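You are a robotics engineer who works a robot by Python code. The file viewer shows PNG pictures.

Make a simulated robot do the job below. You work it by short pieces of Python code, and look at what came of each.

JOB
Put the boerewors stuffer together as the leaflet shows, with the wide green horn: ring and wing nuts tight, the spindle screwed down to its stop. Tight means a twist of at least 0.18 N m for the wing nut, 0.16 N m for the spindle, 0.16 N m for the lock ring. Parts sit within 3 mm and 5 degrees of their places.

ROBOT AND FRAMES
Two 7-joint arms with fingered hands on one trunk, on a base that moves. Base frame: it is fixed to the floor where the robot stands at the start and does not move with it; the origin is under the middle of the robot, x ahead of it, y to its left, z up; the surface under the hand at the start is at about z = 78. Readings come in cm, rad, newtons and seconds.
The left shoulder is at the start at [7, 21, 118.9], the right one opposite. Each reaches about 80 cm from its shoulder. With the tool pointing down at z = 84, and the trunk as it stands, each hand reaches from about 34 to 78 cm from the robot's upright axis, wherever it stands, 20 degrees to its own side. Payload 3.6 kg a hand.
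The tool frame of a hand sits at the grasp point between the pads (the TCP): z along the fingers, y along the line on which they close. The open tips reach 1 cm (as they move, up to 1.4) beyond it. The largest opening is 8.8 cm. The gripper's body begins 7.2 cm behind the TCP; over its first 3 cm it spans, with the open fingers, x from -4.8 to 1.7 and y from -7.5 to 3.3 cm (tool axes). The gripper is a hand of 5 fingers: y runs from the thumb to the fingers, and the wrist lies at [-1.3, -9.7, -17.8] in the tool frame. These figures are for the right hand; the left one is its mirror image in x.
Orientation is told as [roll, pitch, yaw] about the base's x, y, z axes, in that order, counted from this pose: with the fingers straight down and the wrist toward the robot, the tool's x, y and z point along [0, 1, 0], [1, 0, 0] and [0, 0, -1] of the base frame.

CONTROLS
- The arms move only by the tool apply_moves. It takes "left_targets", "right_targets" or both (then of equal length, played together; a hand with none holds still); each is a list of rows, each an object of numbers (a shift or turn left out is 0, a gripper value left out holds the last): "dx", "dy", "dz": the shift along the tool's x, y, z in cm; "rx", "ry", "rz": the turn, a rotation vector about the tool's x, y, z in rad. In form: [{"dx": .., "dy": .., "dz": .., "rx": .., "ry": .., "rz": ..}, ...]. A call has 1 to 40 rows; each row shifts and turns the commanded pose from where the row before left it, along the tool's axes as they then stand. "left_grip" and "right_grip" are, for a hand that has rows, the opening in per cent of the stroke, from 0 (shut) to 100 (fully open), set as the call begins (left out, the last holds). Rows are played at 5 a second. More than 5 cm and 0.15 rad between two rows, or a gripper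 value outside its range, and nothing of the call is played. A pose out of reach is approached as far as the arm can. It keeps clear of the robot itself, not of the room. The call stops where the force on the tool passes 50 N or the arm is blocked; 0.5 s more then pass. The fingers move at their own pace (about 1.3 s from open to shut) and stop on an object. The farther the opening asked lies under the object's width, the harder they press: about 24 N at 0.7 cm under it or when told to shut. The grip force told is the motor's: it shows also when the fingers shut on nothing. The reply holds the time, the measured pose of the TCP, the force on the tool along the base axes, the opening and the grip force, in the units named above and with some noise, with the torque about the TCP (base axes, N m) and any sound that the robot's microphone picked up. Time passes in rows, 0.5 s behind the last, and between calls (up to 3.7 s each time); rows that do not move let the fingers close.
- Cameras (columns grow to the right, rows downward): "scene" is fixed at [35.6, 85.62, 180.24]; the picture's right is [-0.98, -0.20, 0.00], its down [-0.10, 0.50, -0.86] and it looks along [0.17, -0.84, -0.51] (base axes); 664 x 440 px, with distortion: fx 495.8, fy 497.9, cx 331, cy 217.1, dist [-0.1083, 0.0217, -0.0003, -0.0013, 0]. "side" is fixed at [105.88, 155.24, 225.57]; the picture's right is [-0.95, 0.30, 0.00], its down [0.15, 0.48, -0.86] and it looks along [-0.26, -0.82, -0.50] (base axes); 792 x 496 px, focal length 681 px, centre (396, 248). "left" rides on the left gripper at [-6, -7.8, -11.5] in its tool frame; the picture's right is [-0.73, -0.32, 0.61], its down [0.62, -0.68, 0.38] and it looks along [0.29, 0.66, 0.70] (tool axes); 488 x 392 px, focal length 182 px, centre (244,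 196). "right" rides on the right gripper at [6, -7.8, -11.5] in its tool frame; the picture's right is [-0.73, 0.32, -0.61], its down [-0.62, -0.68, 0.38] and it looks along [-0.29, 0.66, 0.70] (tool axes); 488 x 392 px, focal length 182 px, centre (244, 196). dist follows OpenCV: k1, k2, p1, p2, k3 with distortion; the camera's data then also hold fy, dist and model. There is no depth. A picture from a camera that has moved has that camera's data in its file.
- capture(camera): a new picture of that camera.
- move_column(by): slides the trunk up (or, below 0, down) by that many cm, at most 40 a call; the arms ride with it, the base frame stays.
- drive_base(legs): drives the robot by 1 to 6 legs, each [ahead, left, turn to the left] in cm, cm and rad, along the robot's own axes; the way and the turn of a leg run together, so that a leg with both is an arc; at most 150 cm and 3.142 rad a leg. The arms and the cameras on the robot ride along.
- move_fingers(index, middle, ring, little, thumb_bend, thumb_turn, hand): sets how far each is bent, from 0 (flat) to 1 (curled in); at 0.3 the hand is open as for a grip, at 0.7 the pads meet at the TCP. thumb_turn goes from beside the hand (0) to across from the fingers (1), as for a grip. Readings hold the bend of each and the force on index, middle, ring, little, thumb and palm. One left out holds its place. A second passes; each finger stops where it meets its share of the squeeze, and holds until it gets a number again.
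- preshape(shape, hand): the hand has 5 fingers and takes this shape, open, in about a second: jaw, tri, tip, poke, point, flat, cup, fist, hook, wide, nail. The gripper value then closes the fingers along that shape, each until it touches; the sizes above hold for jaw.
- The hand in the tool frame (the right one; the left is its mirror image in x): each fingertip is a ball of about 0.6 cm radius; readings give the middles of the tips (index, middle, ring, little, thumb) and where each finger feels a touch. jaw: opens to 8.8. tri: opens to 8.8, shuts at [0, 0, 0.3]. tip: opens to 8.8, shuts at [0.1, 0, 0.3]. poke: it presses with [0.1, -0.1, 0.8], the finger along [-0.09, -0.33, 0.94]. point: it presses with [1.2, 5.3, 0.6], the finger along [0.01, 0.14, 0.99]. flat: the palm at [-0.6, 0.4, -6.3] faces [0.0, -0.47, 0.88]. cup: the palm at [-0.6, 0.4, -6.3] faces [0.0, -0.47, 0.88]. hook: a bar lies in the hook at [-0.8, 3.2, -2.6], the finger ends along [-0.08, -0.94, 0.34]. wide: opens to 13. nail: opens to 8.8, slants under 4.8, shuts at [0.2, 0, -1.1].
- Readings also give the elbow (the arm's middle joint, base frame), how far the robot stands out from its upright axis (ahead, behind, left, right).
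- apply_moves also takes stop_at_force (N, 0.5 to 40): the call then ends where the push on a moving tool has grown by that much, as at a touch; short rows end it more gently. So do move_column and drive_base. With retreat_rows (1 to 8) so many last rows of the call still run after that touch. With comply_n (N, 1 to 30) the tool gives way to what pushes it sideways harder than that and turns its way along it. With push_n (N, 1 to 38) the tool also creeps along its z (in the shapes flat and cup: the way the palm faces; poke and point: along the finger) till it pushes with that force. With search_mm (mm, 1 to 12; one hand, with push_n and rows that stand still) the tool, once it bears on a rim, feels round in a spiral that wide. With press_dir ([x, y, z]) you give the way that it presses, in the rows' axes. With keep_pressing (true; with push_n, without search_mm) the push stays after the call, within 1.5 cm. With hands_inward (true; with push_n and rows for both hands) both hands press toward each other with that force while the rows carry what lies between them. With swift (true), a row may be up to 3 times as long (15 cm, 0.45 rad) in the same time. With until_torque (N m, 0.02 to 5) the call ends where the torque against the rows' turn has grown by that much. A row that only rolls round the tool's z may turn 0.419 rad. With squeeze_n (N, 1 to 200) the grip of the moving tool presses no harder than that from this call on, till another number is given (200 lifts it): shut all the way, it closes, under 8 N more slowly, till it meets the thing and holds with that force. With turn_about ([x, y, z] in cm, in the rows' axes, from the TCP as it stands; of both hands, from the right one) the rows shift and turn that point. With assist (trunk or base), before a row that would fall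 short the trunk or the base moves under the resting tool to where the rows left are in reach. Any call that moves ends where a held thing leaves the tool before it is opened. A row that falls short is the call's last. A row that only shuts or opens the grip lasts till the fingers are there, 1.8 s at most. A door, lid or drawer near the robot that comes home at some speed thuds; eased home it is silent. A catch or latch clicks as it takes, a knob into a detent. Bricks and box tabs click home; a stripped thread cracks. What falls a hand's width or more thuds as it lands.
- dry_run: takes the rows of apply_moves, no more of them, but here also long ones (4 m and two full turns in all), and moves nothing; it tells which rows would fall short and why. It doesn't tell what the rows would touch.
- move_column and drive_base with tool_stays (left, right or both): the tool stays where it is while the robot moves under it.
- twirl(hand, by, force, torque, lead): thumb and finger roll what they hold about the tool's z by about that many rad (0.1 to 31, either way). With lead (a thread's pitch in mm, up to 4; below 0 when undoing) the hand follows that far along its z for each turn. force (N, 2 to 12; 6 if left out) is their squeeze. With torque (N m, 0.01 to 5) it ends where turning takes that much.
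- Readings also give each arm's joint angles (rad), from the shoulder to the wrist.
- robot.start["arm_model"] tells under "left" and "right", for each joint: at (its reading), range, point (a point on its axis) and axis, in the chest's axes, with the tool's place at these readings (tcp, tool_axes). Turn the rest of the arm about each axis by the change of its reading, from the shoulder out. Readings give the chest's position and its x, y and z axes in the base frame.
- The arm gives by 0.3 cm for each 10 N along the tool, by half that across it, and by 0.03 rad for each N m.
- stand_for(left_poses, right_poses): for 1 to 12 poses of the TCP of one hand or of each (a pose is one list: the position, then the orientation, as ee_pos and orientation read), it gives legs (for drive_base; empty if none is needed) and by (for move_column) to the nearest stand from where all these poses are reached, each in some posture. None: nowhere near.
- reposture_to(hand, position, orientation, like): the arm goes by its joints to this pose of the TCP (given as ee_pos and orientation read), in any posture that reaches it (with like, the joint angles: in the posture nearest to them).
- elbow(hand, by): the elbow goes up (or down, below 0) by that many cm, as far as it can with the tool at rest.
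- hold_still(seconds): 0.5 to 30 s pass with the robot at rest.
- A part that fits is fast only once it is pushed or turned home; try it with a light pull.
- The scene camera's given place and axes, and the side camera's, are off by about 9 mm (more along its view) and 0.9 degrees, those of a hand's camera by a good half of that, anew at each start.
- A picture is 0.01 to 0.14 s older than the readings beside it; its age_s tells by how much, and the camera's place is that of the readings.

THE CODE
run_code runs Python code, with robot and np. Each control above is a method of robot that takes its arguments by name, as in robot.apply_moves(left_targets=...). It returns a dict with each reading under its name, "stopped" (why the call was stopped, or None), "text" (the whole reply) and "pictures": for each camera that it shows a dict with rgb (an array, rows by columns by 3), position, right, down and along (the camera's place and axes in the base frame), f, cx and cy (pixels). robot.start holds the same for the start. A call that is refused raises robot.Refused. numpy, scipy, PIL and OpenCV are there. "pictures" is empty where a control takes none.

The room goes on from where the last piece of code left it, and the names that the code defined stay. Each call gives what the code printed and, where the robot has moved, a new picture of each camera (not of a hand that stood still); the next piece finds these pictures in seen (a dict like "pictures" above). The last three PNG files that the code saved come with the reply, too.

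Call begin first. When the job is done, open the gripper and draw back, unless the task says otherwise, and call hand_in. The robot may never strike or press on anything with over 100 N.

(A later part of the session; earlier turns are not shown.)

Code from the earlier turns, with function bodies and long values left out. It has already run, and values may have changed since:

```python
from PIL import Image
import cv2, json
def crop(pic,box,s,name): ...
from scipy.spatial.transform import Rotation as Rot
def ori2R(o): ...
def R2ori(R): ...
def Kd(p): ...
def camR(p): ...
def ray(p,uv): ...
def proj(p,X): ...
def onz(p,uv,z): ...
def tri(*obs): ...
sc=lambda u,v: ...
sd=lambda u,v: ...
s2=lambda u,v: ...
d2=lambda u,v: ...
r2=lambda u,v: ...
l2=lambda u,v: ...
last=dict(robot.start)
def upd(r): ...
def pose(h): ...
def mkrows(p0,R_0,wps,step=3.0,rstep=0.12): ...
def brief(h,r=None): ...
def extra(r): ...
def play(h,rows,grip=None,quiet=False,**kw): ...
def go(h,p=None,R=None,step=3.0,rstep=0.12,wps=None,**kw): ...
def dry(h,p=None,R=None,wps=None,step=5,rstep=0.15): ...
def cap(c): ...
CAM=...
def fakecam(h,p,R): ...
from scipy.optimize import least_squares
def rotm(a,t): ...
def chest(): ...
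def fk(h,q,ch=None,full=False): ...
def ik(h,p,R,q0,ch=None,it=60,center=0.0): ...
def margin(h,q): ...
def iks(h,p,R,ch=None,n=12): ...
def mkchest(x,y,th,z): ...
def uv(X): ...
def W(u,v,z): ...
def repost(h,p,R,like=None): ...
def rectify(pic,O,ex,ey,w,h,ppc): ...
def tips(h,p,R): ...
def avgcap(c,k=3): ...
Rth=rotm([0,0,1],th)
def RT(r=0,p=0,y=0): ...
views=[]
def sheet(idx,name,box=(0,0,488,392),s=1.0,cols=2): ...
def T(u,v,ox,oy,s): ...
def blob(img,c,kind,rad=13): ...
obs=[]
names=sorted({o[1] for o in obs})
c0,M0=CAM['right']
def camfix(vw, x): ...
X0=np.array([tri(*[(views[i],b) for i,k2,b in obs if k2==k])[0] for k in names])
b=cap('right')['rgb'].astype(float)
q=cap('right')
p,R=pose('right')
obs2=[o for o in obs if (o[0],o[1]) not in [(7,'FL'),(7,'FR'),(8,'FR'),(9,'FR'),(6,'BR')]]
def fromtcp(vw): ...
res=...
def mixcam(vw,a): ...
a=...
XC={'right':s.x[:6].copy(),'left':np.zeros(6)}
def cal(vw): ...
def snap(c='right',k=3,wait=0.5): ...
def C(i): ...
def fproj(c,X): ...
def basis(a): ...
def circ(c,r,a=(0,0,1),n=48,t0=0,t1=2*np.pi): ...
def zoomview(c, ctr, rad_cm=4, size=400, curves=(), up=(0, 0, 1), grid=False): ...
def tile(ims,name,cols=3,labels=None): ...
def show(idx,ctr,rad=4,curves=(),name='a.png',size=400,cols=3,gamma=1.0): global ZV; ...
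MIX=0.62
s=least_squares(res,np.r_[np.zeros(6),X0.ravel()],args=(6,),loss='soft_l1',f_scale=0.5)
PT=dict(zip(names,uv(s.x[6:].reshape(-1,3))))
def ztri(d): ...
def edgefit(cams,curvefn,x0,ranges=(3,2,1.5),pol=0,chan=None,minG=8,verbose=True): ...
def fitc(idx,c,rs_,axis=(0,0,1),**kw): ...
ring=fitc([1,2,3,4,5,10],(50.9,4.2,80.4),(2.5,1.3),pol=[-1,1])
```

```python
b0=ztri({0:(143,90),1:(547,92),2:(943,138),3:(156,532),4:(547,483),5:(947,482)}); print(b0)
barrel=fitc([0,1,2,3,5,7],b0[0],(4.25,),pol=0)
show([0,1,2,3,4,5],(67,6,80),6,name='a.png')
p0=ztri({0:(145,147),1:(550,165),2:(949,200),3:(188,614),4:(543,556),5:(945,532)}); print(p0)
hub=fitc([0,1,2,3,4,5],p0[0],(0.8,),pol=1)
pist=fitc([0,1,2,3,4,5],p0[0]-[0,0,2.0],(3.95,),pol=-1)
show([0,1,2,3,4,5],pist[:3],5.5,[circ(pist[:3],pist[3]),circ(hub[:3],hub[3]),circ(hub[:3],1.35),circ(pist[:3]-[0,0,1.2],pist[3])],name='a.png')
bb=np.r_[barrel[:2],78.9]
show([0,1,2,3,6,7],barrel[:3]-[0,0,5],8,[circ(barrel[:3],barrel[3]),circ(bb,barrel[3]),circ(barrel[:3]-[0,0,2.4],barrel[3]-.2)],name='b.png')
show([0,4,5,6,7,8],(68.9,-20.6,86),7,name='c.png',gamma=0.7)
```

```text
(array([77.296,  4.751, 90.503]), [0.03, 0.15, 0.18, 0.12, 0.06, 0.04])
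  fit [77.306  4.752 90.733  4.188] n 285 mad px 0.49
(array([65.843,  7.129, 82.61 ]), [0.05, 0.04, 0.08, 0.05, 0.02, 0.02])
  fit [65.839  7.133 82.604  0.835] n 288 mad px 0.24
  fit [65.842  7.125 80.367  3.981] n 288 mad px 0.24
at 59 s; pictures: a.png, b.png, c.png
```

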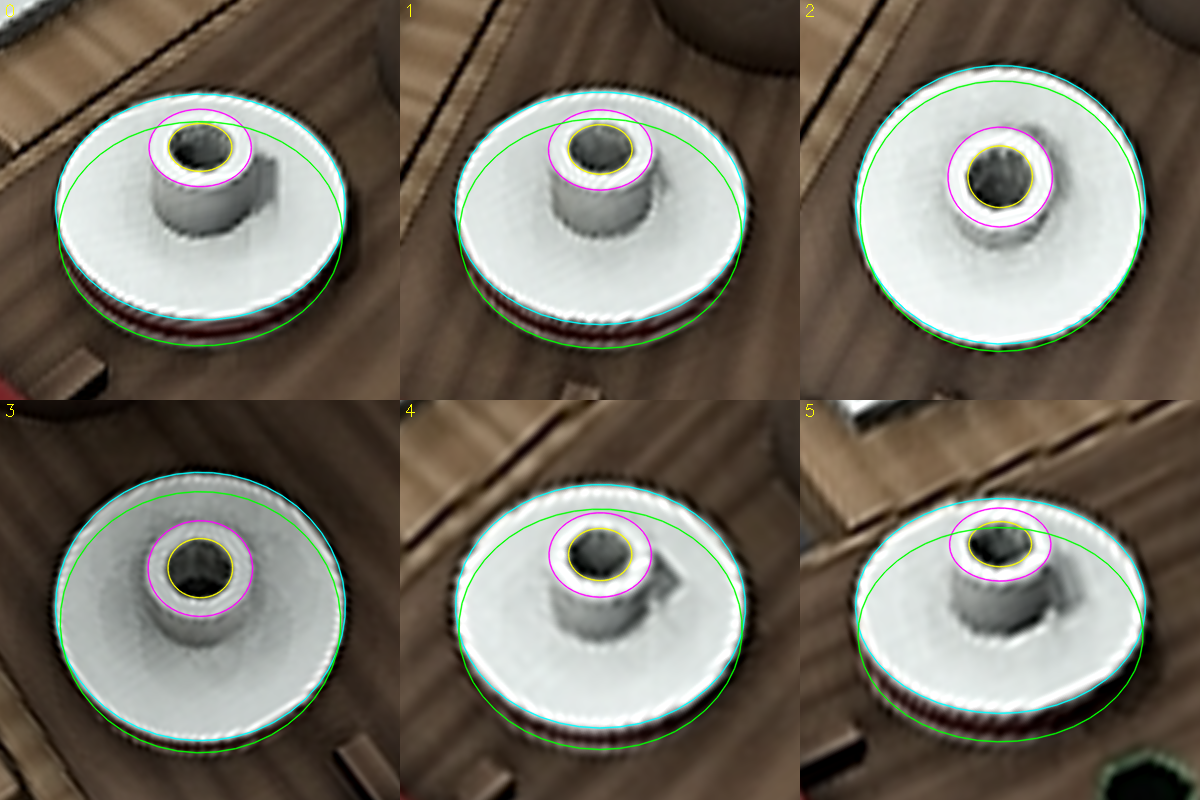

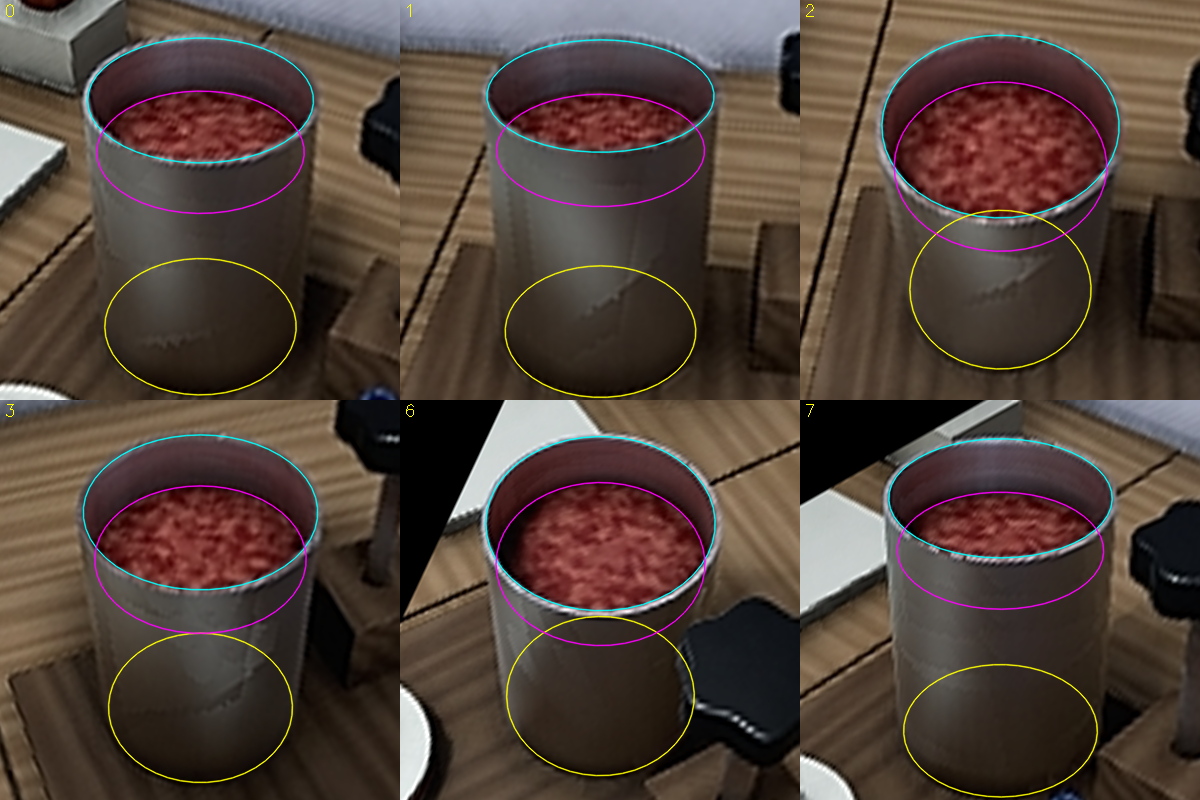

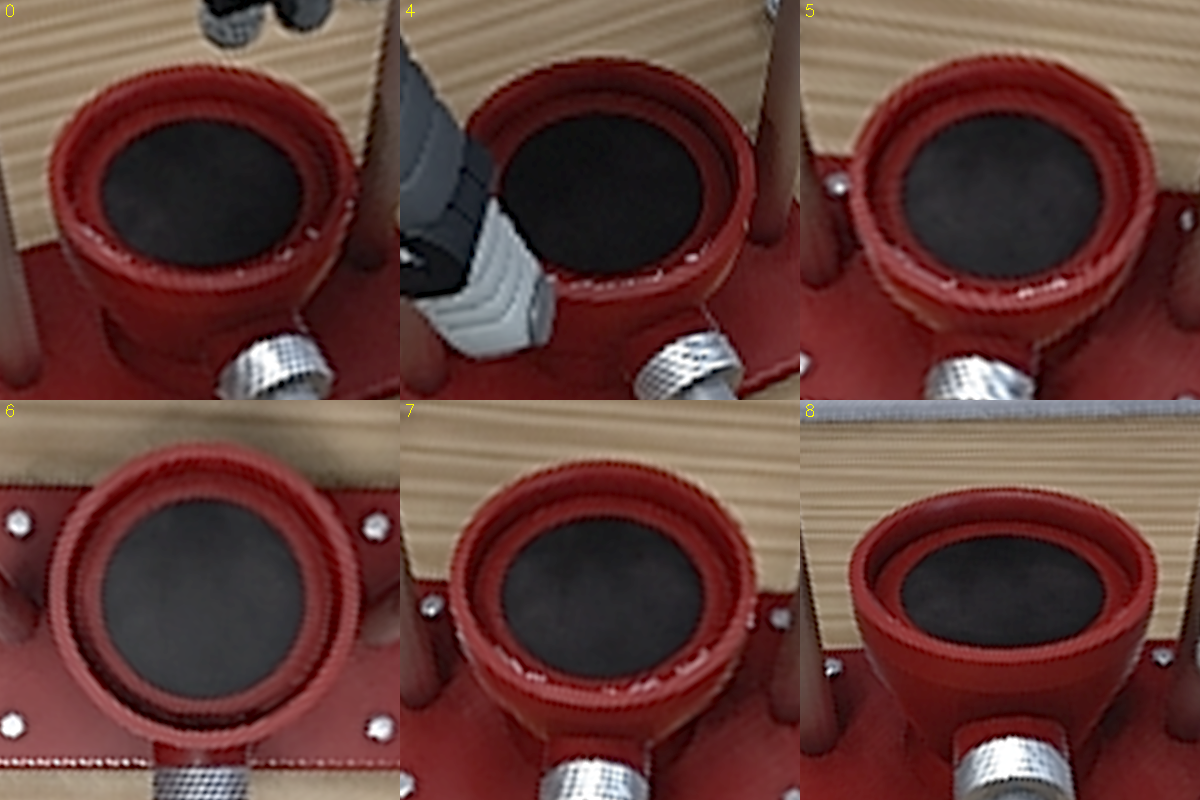

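```python
disc=fitc([0,5,6,7,8,9],(68.9,-20.7,86.3),(3.5,),pol=1,chan=(1,-0.5,-0.5))
cup=fitc([0,5,6,7,8,9],(68.9,-20.7,87.5),(5.15,),pol=-1,chan=(1,-1,0),minG=10)
show([0,4,5,6,7,8],(68.9,-20.6,86),7,[circ(disc[:3],disc[3]),circ(cup[:3],cup[3]),circ(cup[:3],4.65),circ(disc[:3],4.45)],name='c.png',gamma=0.7)
def sor(c,base,axis,prof,n=8):
    # silhouettes of a body of revolution; prof list of (h,r)
    e1,e2,a=basis(axis); L=[];Rr=[]
    hs=np.concatenate([np.linspace(prof[i][0],prof[i+1][0],n,endpoint=i==len(prof)-2) for i in range(len(prof)-1)])
    rs=np.concatenate([np.linspace(prof[i][1],prof[i+1][1],n,endpoint=i==len(prof)-2) for i in range(len(prof)-1)])
    for h_,r_ in zip(hs,rs):
        ctr=np.array(base)+h_*a; d=c['position']-ctr; dp=d-(d@a)*a; D_=np.linalg.norm(dp); f=dp/D_; g=np.cross(a,f); cs=min(r_/D_,1); sn=np.sqrt(1-cs*cs)
        L.append(ctr+r_*(cs*f+sn*g));Rr.append(ctr+r_*(cs*f-sn*g))
    return [np.array(L),np.array(Rr)]
def showf(idx,ctr,rad,fn,name='a.png',size=400,cols=3,gamma=1.0):
    global ZV
    cs=[C(i) if isinstance(i,(int,np.integer)) else i for i in idx]
    ZV=[zoomview(c,ctr,rad,size,fn(c)) for c in cs]
    tile([(255*(z['ov']/255.)**gamma).astype('u1') for z in ZV],name,min(cols,len(idx)),[i if isinstance(i,(int,np.integer)) else '' for i in idx]); return ZV
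sp=np.array([59.42,-20.6,83.6])
showf([0,4,6,8,9,10],(61.5,-20.6,83.5),3.5,lambda c:[circ(sp,0.8,(1,0,0)),circ(sp+[2.4,0,0],1.7,(1,0,0)),circ(sp+[3.7,0,0],1.7,(1,0,0))]+sor(c,sp,(1,0,0),[(0.2,0.95),(2.4,0.95)]),name='a.png')
hb=np.array([61.7,-5.41,78.9])
showf([0,1,5,8,9,10],hb+[0,0,5],6,lambda c:[circ(hb+[0,0,9.95],0.85),circ(hb+[0,0,0.2],1.65),circ(hb+[0,0,2.2],1.25)]+sor(c,hb,(0,0,1),[(0.2,1.25),(2.2,1.25),(9.95,0.85)]),name='b.png',gamma=0.7)
```

```text
fit [ 68.961 -20.681  86.445   3.549] n 263 mad px 0.24
  fit [ 68.956 -20.685  87.63    5.186] n 259 mad px 0.25
at 59 s; pictures: c.png, a.png, b.png
```

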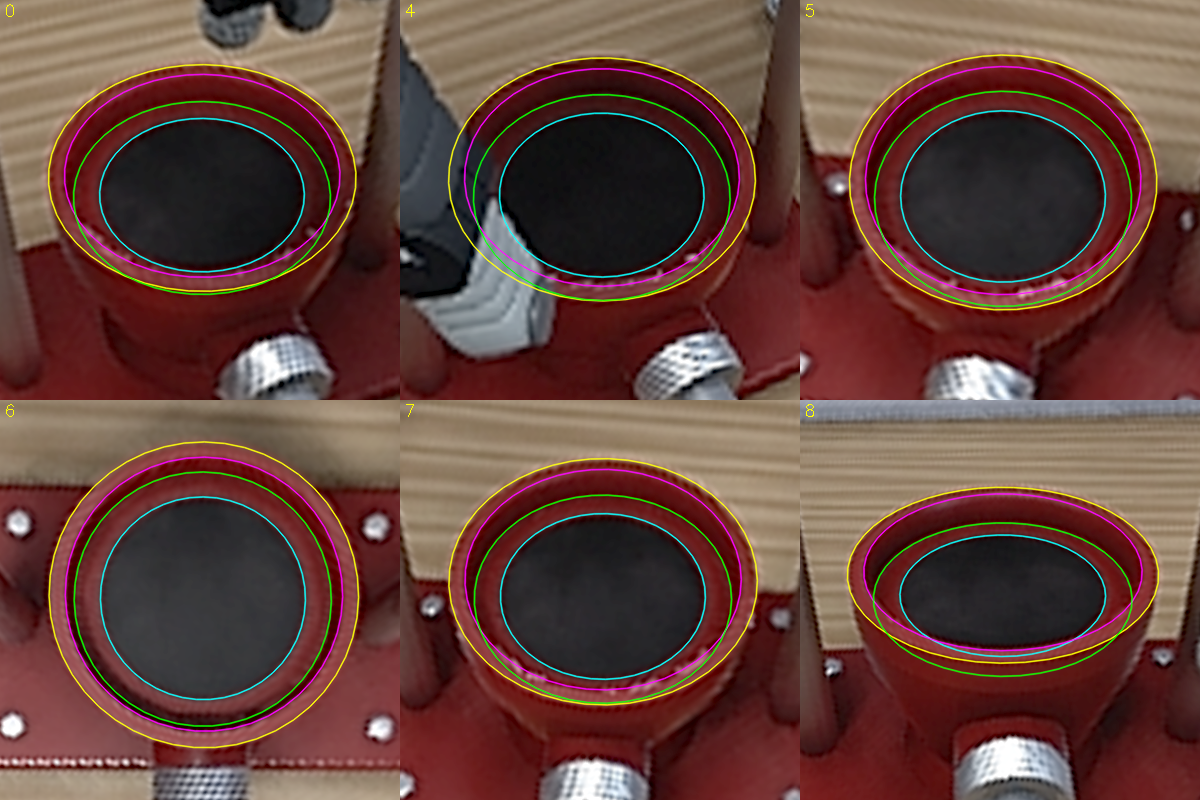

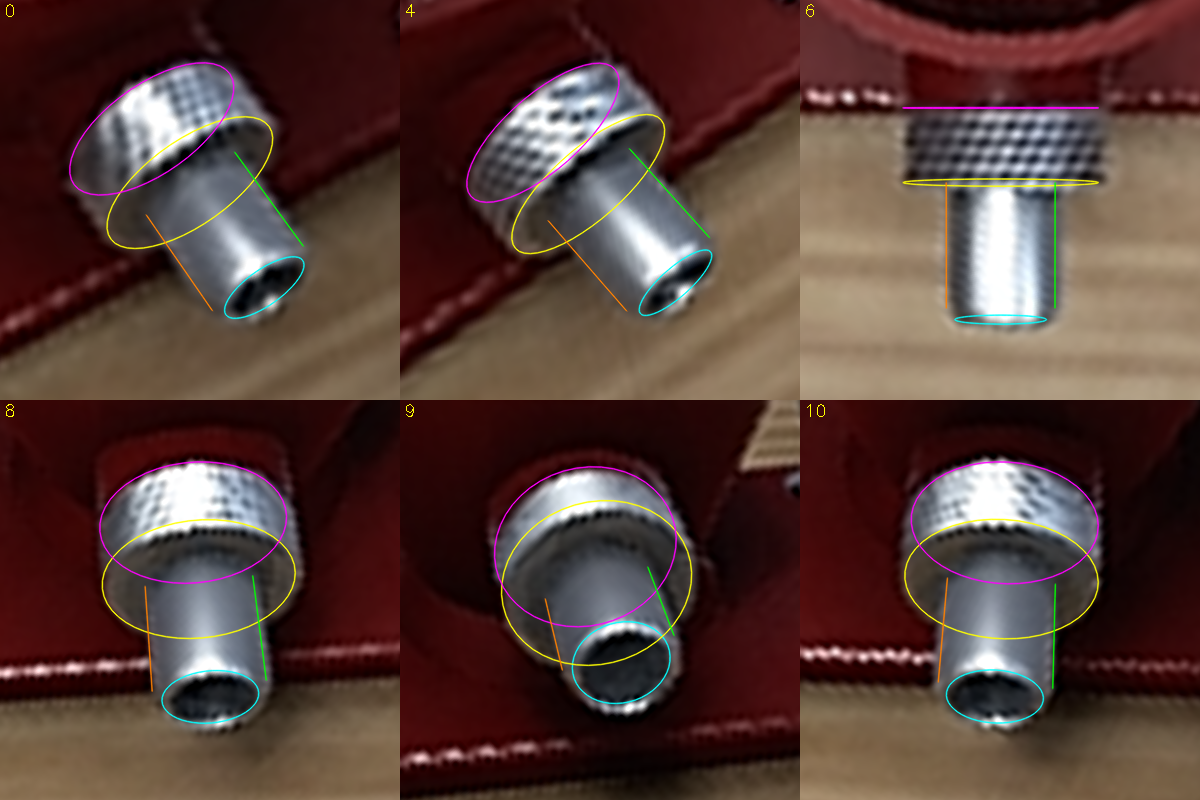

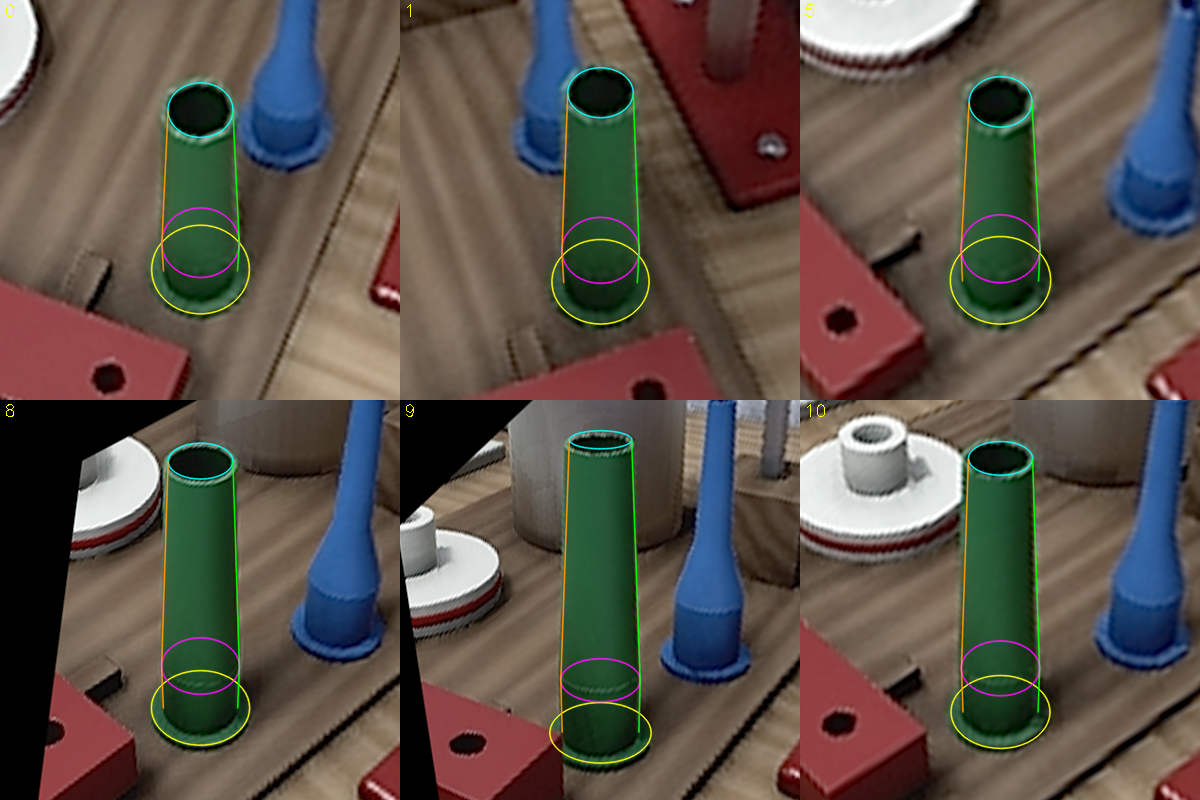

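```python
go('right',W(54,-22,100),RT(0,0,0))
still=lambda n:[dict(dx=0.0)]*n
ims=[];lab=[]
for sh in ('jaw','tri','tip','nail','wide'):
    upd(robot.preshape(shape=sh,hand='right'))
    for g in (100,55,22):
        r=play('right',still(4),grip=g,quiet=True)
        print(sh,g,'w',last['right_grip_width'],last['right_bend'],last['right_fingertips'])
        if g!=100 : ims.append(cap('right')['rgb'][110:340,180:410].repeat(1,0)); lab.append(f'{sh} {g}')
upd(robot.preshape(shape='jaw',hand='right'))
tile([cv2.resize(i,None,fx=1.3,fy=1.3) for i in ims],'a.png',4,lab)
```

```text
right t 60.2 pos [ 47.34 -34.1   99.99] ori [ 0.004 -0.006 -0.232] F [-0.3  0.3  0.7] T [ 0.01  0.   -0.01] w 8.77 gf 0.0 ff [0.0, 0.0, 0.0, 0.0, 0.0, 0.0] STOP None
   > right joints allow a turn about the tool's z of: [1.571, -2.443]
jaw 100 w 8.77 [0.3, 0.3, 0.3, 0.3, 0.3, 0.97] [[0.47, 4.94, 0.2], [-0.94, 4.99, 0.28], [-2.26, 4.99, 0.01], [-3.55, 4.85, -1.54], [0.05, -5.03, 0.12]]
jaw 55 w 4.79 [0.48, 0.48, 0.48, 0.48, 0.49, 1.0] [[0.47, 3.02, 0.42], [-0.9, 2.94, 0.29], [-2.33, 3.09, -0.01], [-3.58, 3.25, -1.12], [0.01, -3.0, 0.28]]
jaw 22 w 1.87 [0.61, 0.61, 0.61, 0.61, 0.62, 1.0] [[0.55, 1.62, 0.29], [-0.95, 1.57, 0.38], [-2.24, 1.57, 0.05], [-3.63, 1.83, -1.0], [-0.06, -1.51, 0.29]]
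tri 100 w 8.23 [0.3, 0.3, 0.95, 0.96, 0.35, 0.97] [[0.76, 5.07, 0.22], [-0.7, 4.97, 0.21], [-2.08, -0.55, -4.67], [-3.06, -0.65, -5.15], [0.07, -4.97, 0.11]]
tri 55 w 4.85 [0.47, 0.48, 0.95, 0.96, 0.49, 1.0] [[0.69, 3.15, 0.34], [-0.79, 2.96, 0.31], [-2.14, -0.58, -4.67], [-3.06, -0.65, -5.15], [0.01, -2.98, 0.3]]
tri 22 w 1.91 [0.61, 0.61, 0.95, 0.96, 0.61, 1.0] [[0.68, 1.6, 0.36], [-0.87, 1.63, 0.39], [-2.1, -0.58, -4.66], [-3.06, -0.65, -5.15], [0.08, -1.64, 0.14]]
tip 100 w 8.54 [0.31, 0.93, 0.95, 0.96, 0.33, 0.98] [[0.08, 4.74, 0.22], [-0.69, -0.31, -3.96], [-2.1, -0.58, -4.66], [-3.06, -0.65, -5.15], [0.04, -5.0, 0.09]]
tip 55 w 4.87 [0.48, 0.93, 0.95, 0.96, 0.48, 1.0] [[0.03, 3.01, 0.3], [-0.69, -0.31, -3.96], [-2.1, -0.58, -4.66], [-3.06, -0.65, -5.15], [0.02, -3.18, 0.26]]
tip 22 w 1.79 [0.61, 0.93, 0.95, 0.96, 0.63, 1.0] [[-0.05, 1.52, 0.29], [-0.69, -0.31, -3.96], [-2.1, -0.57, -4.63], [-3.06, -0.65, -5.15], [-0.03, -1.59, 0.28]]
nail 100 w 7.84 [0.31, 0.93, 0.95, 0.96, 0.34, 0.98] [[0.06, 4.87, 0.21], [-0.69, -0.31, -3.96], [-2.1, -0.57, -4.63], [-3.06, -0.65, -5.15], [-0.03, -5.02, 0.0]]
nail 55 w 4.77 [0.55, 0.93, 0.95, 0.96, 0.38, 1.0] [[-0.04, 2.92, -1.08], [-0.83, -0.34, -3.88], [-2.1, -0.57, -4.63], [-3.06, -0.65, -5.15], [0.01, -3.15, -1.08]]
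nail 22 w 1.9 [0.71, 0.93, 0.95, 0.96, 0.5, 1.0] [[0.14, 1.64, -0.99], [-0.71, -0.26, -3.92], [-2.1, -0.57, -4.63], [-3.06, -0.65, -5.15], [0.19, -1.57, -1.21]]
wide 100 w 12.93 [0.13, 0.15, 0.12, 0.0, 0.0, 1.0] [[0.52, 7.06, -1.25], [-0.9, 7.1, -1.05], [-2.33, 7.06, -1.38], [-3.95, 6.57, -3.28], [-0.04, -7.07, -1.26]]
wide 55 w 7.09 [0.38, 0.38, 0.38, 0.39, 0.39, 0.98] [[0.54, 4.08, 0.41], [-0.91, 4.15, 0.36], [-2.32, 4.26, 0.02], [-3.41, 4.13, -1.27], [0.03, -4.07, 0.21]]
wide 22 w 2.77 [0.57, 0.57, 0.57, 0.57, 0.57, 1.0] [[0.54, 2.06, 0.45], [-0.86, 1.95, 0.31], [-2.3, 2.09, -0.03], [-3.67, 2.37, -1.03], [0.03, -2.08, 0.28]]
at 89 s; pictures: scene, right, side, a.png
```

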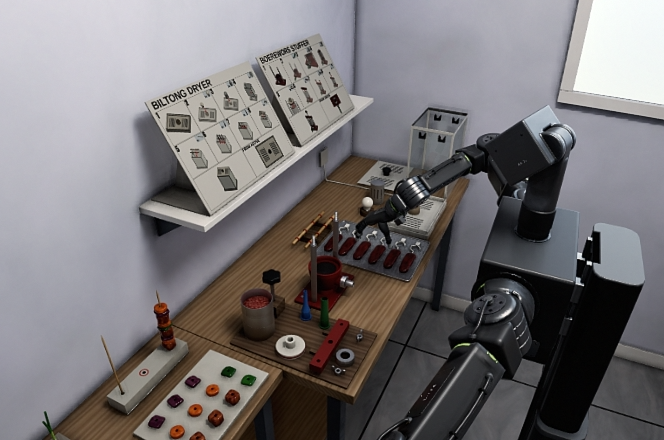

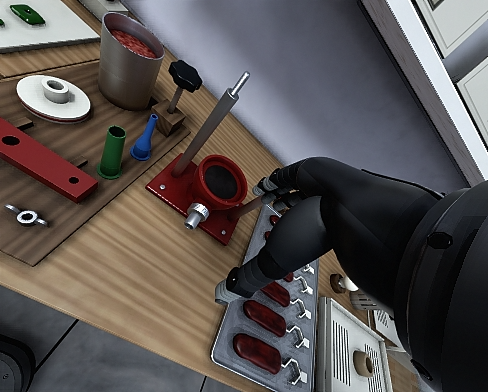

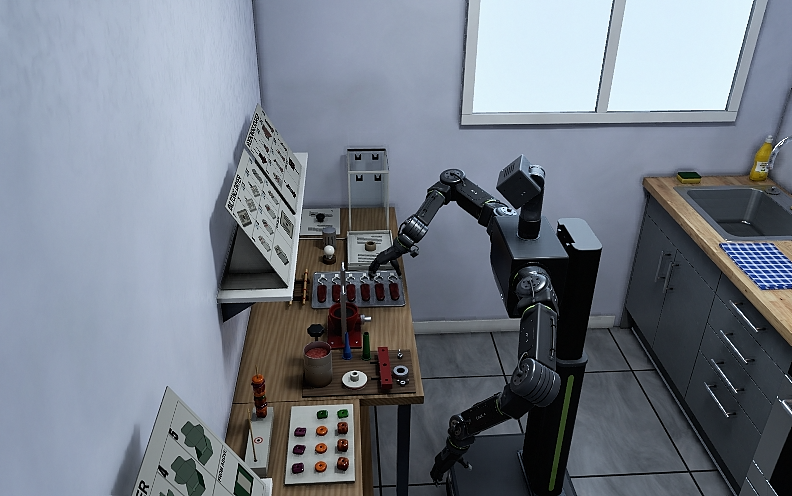

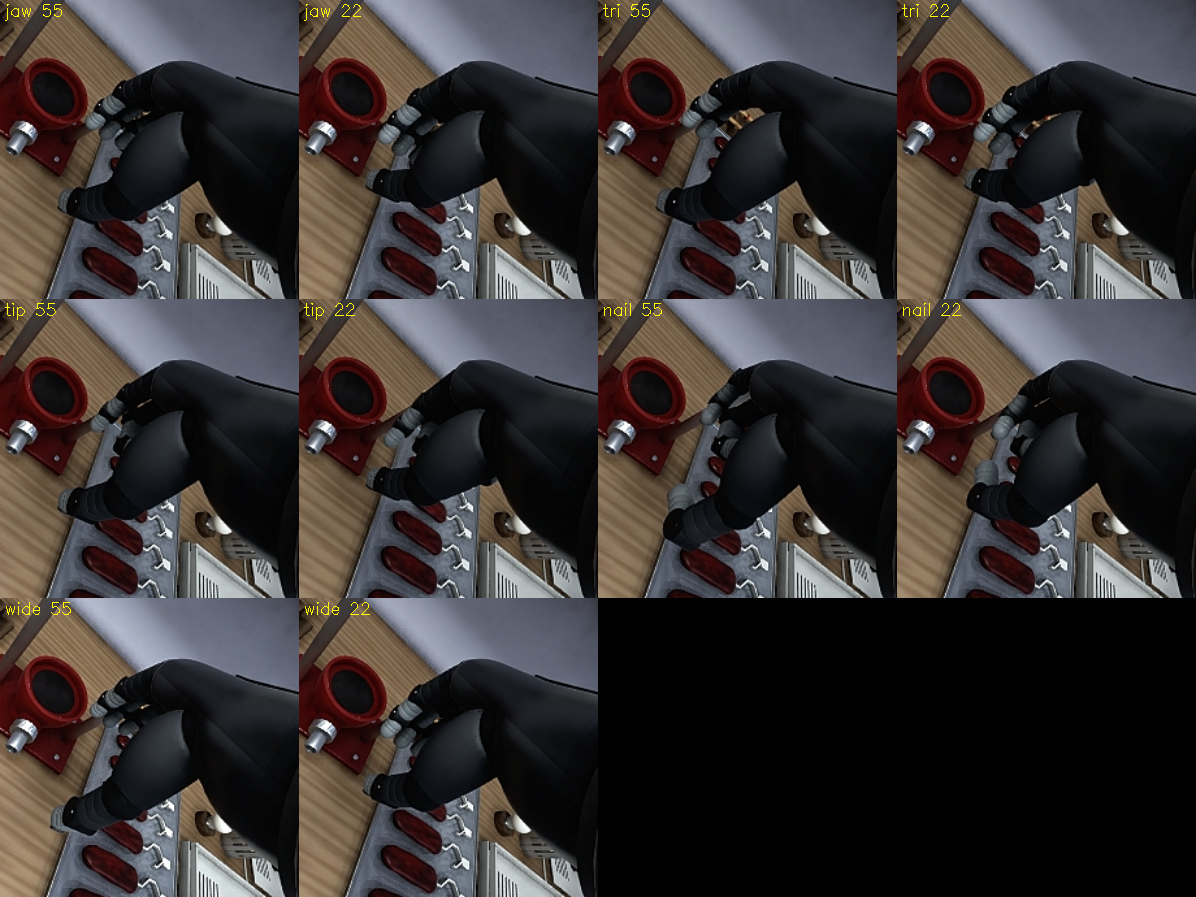

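```python
def Rax(a,t): a=np.array(a,float); return rotm(a/np.linalg.norm(a),t)
dg=np.pi/180
def Rins(al,phi):   # table frame, right hand, case 1
    z=np.array([np.cos(al),0,-np.sin(al)]);y=np.array([0,1.,0]);x=np.cross(y,z)
    return Rax((1,0,0),phi)@np.array([x,y,z]).T
def Rpick(al,yaw):  # yaw 0: fingers away from robot; thumb side tilted up by al
    R=ori2R([0,0,0])@Rax((0,1,0),al)
    return Rax((0,0,1),yaw)@R
print(Rpick(30*dg,-90*dg)); print(Rins(30*dg,0))
def path_ok(h,poses,ch,n=8):
    # best posture family for the first pose, followed through the rest
    best=None
    for q in iks(h,poses[0][0],poses[0][1],ch,n):
        mm=margin(h,q).min();qs=[q];ok=True
        for p,R in poses[1:]:
            q,ep,er=ik(h,np.array(p,float),R,q,ch,it=30,center=0.3)
            if ep>0.3 or er>0.02: ok=False;break
            mm=min(mm,margin(h,q).min());qs.append(q)
        if ok and (best is None or mm>best[0]): best=(mm,qs)
    return best
import time;t0=time.time()
screw=[(np.array([62,-20.7,83.5]),Rins(30*dg,f*dg)) for f in (10,-15,-40,-65,-90)]
for bu in (0,8):
  for bv in (-15,0,15,28):
    for z in (105,120):
        ch=mkchest(bu,bv,0,z)
        a=path_ok('right',screw,ch,5); b=path_ok('right',[(np.array([50.85,4.27,80.2]),Rpick(30*dg,-75*dg))],ch,5)
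        print(bu,bv,z,'screw',None if a is None else (round(a[0],2),a[1][0].round(1),a[1][-1].round(1)),'pick',None if b is None else (round(b[0],2),b[1][0].round(1)))
print(time.time()-t0)
```

```text
[[ 0.866  0.     0.5  ]
 [ 0.    -1.     0.   ]
 [ 0.5    0.    -0.866]]
[[-0.5    0.     0.866]
 [ 0.     1.     0.   ]
 [-0.866  0.    -0.5  ]]
0 -15 105 screw (np.float64(0.05), array([ 1.2,  0.8, -1.5,  1.7,  0.3, -0.3, -0. ]), array([ 1.8, -0. , -2.2,  1.4,  1. , -1.4, -1. ])) pick None
0 -15 120 screw (np.float64(0.02), array([ 0.8,  0.6, -1.4,  1.4, -0.9, -0.1,  0.9]), array([ 1.1,  0. , -1.8,  1. ,  0.3, -1.4, -1.2])) pick None
0 0 105 screw (np.float64(0.09), array([ 0.6,  0.9, -0.6,  1.7, -1.6,  0.5,  1.5]), array([ 1.8,  0.5, -2.2,  1.7, -2.4,  1.3,  2.1])) pick (np.float64(0.02), array([ 2. , -0.3, -2.3,  1.6,  1.5, -1.4, -3. ]))
0 0 120 screw (np.float64(0.08), array([ 0.8,  0.9, -1.3,  1.3,  0.1,  0.3, -0.1]), array([ 1. ,  0.5, -1.6,  1.4,  0.1, -1.3, -1.3])) pick (np.float64(0.02), array([ 1.5, -0.3, -2.4,  1.3, -2. ,  1.4,  0.2]))
0 15 105 screw (np.float64(0.2), array([ 1. ,  1.2, -1.2,  1.4, -0.4,  0.6,  0.5]), array([ 1.5,  0.9, -1.9,  1.8, -2.7,  1.2,  1.7])) pick (np.float64(0.11), array([ 2.1,  0.1, -2.5,  2. , -1.9,  1.3,  0.2]))
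0 15 120 screw (np.float64(0.33), array([ 0.4,  0.5,  0. ,  0.9,  1.8, -1.1, -2.6]), array([ 0.7,  0.8, -1.1,  1.4,  0. , -1.1, -1.6])) pick (np.float64(0.09), array([ 0. , -0.3, -0.3,  1.7, -0.9, -1.3,  1.7]))
0 28 105 screw (np.float64(0.21), array([ 1.1,  1.1, -1.3,  0.7, -0.3,  1.1,  0.4]), array([ 1.2,  1.2, -1.5,  1.6, -2.7,  0.9,  1.4])) pick None
0 28 120 screw None pick (np.float64(0.21), array([ 0. , -0.2,  0. ,  1.8,  2.5,  1.2, -1.7]))
8 -15 105 screw (np.float64(0.05), array([ 1. ,  0.9, -1.4,  2.1,  0.2, -0.5, -0.1]), array([ 1.9, -0.1, -2.4,  1.8,  1.1, -1.4, -0.6])) pick None
8 -15 120 screw None pick None
8 0 105 screw (np.float64(0.02), array([ 1.2,  1.3, -1.6,  2. , -0.4, -0. ,  0.6]), array([ 1.9,  0.4, -2.4,  2. ,  0.8, -1.4, -0.7])) pick None
8 0 120 screw None pick None
8 15 105 screw (np.float64(0.15), array([-0.8,  2. ,  0.1,  1.7,  0.9,  0.7, -0.5]), array([-1. ,  2.4,  0.4,  2.1,  0.5, -1.1, -0.8])) pick (np.float64(0.08), array([ 2.2, -0. , -2.5,  2.3, -1.9,  1.3,  0.5]))
8 15 120 screw (np.float64(0.22), array([ 0.1,  0.6,  0.2,  1.3,  1.8, -1. , -2.5]), array([ 0.4,  0.8, -0.9,  1.8, -0.1, -1.2, -1.6])) pick (np.float64(0.1), array([-0.2, -0.3, -0.4,  1.9, -1. , -1.3,  1.7]))
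8 28 105 screw (np.float64(0.18), array([ 0.2,  1. ,  0.2,  1.2,  2.1, -1.2, -2.4]), array([ 0.5,  1.3, -0.8,  1.9,  0.4, -1.1, -1.8])) pick None
8 28 120 screw None pick (np.float64(0.18), array([-0.3, -0.1, -0.1,  2.1, -0.7, -1.2,  1.5]))
11.100964307785034
at 89 s; pictures: none, as the robot has not moved
```

```python
def RinsL(al,phi):
    z=np.array([np.cos(al),0,-np.sin(al)]);y=np.array([0,-1.,0]);x=np.cross(y,z)
    return Rax((1,0,0),phi)@np.array([x,y,z]).T
def RpickL(al,yaw): return Rax((0,0,1),yaw)@ori2R([0,0,0])@Rax((0,1,0),-al)
screwL=[(np.array([62,-20.7,83.5]),RinsL(30*dg,f*dg)) for f in (-10,15,40,65)]
for bu in (-4,6):
  for bv in (-60,-45,-30,-15):
    for z in (105,120):
        ch=mkchest(bu,bv,0,z)
        a=path_ok('left',screwL,ch,8); b=path_ok('left',[(np.array([50.85,4.27,80.2]),RpickL(30*dg,75*dg))],ch,8)
        print(bu,bv,z,'screw',None if a is None else (round(a[0],2),a[1][0].round(1),a[1][-1].round(1)),'pick',None if b is None else (round(b[0],2),b[1][0].round(1)))
print('right turned')
for bu,bv,hd in [(8,30,-0.5),(8,45,-0.6),(12,40,-0.8),(0,35,-0.3),(-5,30,0),(5,25,-0.5)]:
    for z in (105,120):
        ch=mkchest(bu,bv,hd,z)
        a=path_ok('right',screw[:4],ch,8); b=path_ok('right',[(np.array([50.85,4.27,80.2]),Rpick(30*dg,-75*dg))],ch,8)
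        print(bu,bv,hd,z,'screw',None if a is None else (round(a[0],2),a[1][0].round(1),a[1][-1].round(1)),'pick',None if b is None else (round(b[0],2),b[1][0].round(1)))
```

```text
-4 -60 105 screw (np.float64(0.55), array([ 1.1,  1. , -1.2,  1. , -0.4,  0.8,  0.5]), array([ 1.4,  1. , -1.5,  1.5, -2.3,  0.9,  1.5])) pick (np.float64(0.65), array([ 0.9,  1.4, -1.1,  1.2,  0.9, -0.8,  1.7]))
-4 -60 120 screw None pick (np.float64(0.81), array([ 0.6,  1. , -0.8,  0.8,  0.7, -0.5,  1.6]))
-4 -45 105 screw (np.float64(0.36), array([ 1.1,  1. , -1.3,  1.4, -0.6,  0.3,  0.8]), array([ 1.5,  0.7, -1.7,  1.6, -2.4,  1.1,  1.9])) pick (np.float64(0.29), array([ 0.9,  1.3, -1.1,  1.7,  0.6, -1.1,  2.1]))
-4 -45 120 screw (np.float64(0.53), array([ 0.9,  0.8, -1.4,  1. , -0. ,  0.5,  0. ]), array([ 1.1,  0.6, -1.6,  1.3,  0.4, -0.9, -1.2])) pick (np.float64(0.43), array([ 0.2,  0.8, -0.3,  1.4,  0.2, -1. ,  1.8]))
-4 -30 105 screw (np.float64(0.28), array([ 0.7,  0.5, -0.7,  1.6, -2. ,  0.6,  1.7]), array([ 1.6,  0.3, -1.9,  1.5, -2.3,  1.1,  2.2])) pick (np.float64(0.05), array([ 1.7,  1.1, -2. ,  2. , -2.5,  1.4, -0.5]))
-4 -30 120 screw (np.float64(0.35), array([ 0.7,  0.5, -1. ,  1.2, -1.1,  0.2,  0.8]), array([ 1.1,  0.2, -1.6,  1.2,  0.4, -1.1, -1.1])) pick (np.float64(0.22), array([ 0.1,  0.1,  0.1,  1.7, -0.4, -1.2,  1.5]))
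-4 -15 105 screw (np.float64(0.23), array([ 0.7,  0.1, -0.7,  1.4, -2.5,  0.7,  1.9]), array([ 1.6, -0.2, -1.9,  1. , -2.2,  1.2,  2.1])) pick (np.float64(0.07), array([ 2. ,  0.5, -2.4,  2. , -2.2,  1.3, -0. ]))
-4 -15 120 screw (np.float64(0.07), array([ 0.9,  0.2, -1.4,  1. , -0.7, -0.1,  0.7]), array([ 1.1, -0.3, -1.5,  0.5,  0.3, -1. , -1.2])) pick (np.float64(0.17), array([ 0.1, -0.2, -0. ,  1.7,  2.4,  1.2, -1.6]))
6 -60 105 screw (np.float64(0.43), array([ 0.8,  1.4, -1.2,  1.5, -0.2,  0.6,  0.4]), array([ 1.1,  1.3, -1.3,  2. , -2.4,  1. ,  1.6])) pick (np.float64(0.79), array([ 0.9,  1.7, -1.3,  1.6,  0.8, -0.6,  1.9]))
6 -60 120 screw (np.float64(0.32), array([ 0.6,  1.1, -1.2,  1.1,  0. ,  0.7, -0.1]), array([ 1. ,  1.1, -1.6,  1.7,  0.3, -0.7, -1.2])) pick (np.float64(0.88), array([-0.2,  1.2, -0.2,  1.3,  0.5, -0.5,  1.9]))
6 -45 105 screw (np.float64(0.17), array([ 1.3,  1.3, -1.6,  1.9, -0. ,  0.1,  0.3]), array([ 1.5,  0.9, -1.8,  2.1,  0.6, -1.2, -1.1])) pick (np.float64(0.37), array([ 0.9,  1.7, -1.3,  2.1,  0.5, -1. ,  2.4]))
6 -45 120 screw (np.float64(0.32), array([ 0.4,  1. , -0.8,  1.5, -0.5,  0.3,  0.3]), array([ 0.9,  0.8, -1.5,  1.8,  0.2, -1.1, -1.1])) pick (np.float64(0.41), array([-0.3,  0.9,  0. ,  1.8,  0.1, -1. ,  1.9]))
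6 -30 105 screw (np.float64(0.15), array([ 1. ,  0.9, -1.4,  2. ,  0.3, -0.3, -0.1]), array([ 1.8,  0.4, -2.1,  1.9,  0.8, -1.3, -0.6])) pick (np.float64(0.17), array([-0.8,  2.3,  0.2,  2.3, -2.5,  1.2,  0.1]))
6 -30 120 screw (np.float64(0.1), array([ 0.7,  0.8, -1.3,  1.7, -0.8, -0.1,  0.7]), array([ 1.1,  0.4, -1.7,  1.6,  0.3, -1.3, -0.9])) pick (np.float64(0.23), array([-0.2,  0. ,  0.2,  2. , -0.4, -1.2,  1.4]))
6 -15 105 screw (np.float64(0.14), array([ 1. ,  0.5, -1.3,  1.9,  0.2, -0.7, -0.1]), array([ 1.8, -0.1, -2.1,  1.5,  1. , -1.3, -0.6])) pick None
6 -15 120 screw (np.float64(0.07), array([ 0.7,  0.4, -1.4,  1.5, -0.4, -0.4,  0.2]), array([ 1.1, -0.1, -1.8,  1.2,  0.4, -1.3, -0.8])) pick (np.float64(0.17), array([-0.2, -0.2, -0.1,  2. ,  2.3,  1.2, -1.6]))
right turned
8 30 -0.5 105 screw None pick (np.float64(0.16), array([ 2. ,  0.1, -2.3,  2. , -2.3,  1.3, -0. ]))
8 30 -0.5 120 screw None pick (np.float64(0.21), array([ 0. , -0.2, -0.4,  1.7,  2.5,  1.2, -1.7]))
8 45 -0.6 105 screw None pick (np.float64(0.25), array([ 1.7,  0.6, -2. ,  1.9, -2.5,  1.2, -0.6]))
8 45 -0.6 120 screw None pick (np.float64(0.27), array([ 0.4,  0.2, -0.6,  1.6, -0.2, -1.1,  1.6]))
12 40 -0.8 105 screw None pick (np.float64(0.25), array([ 1.8,  0.3, -2.1,  1.9, -2.4,  1.2, -0.4]))
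12 40 -0.8 120 screw None pick (np.float64(0.25), array([ 0.3,  0. , -0.7,  1.6, -0.3, -1.2,  1.5]))
0 35 -0.3 105 screw None pick None
0 35 -0.3 120 screw None pick (np.float64(0.24), array([ 0.2, -0.2, -0.1,  1.6,  2.6,  1.1, -1.8]))
-5 30 0 105 screw None pick None
-5 30 0 120 screw None pick (np.float64(0.23), array([ 0.2, -0.2,  0.1,  1.7,  2.5,  1.1, -1.7]))
5 25 -0.5 105 screw (np.float64(0.23), array([ 1.3,  0.3, -1.4,  0.4, -0.5,  1.2,  0.4]), array([ 1.4,  0.5, -1.6,  1.3, -2.1,  0.7,  1.2])) pick None
5 25 -0.5 120 screw None pick (np.float64(0.16), array([ 0.1, -0.2, -0.6,  1.6, -0.7, -1.3,  1.6]))
at 89 s; pictures: none, as the robot has not moved
```

```python
show([1,2,3,4,5,10],(51,9.8,79.8),3,name='a.png')
show([0,1,2,4,5,10],(51,-4.3,79.8),3,name='b.png')
show([0,4,5,6,7,10],(69,-13.2,102),3.5,name='c.png')
```

```text
at 89 s; pictures: a.png, b.png, c.png
```

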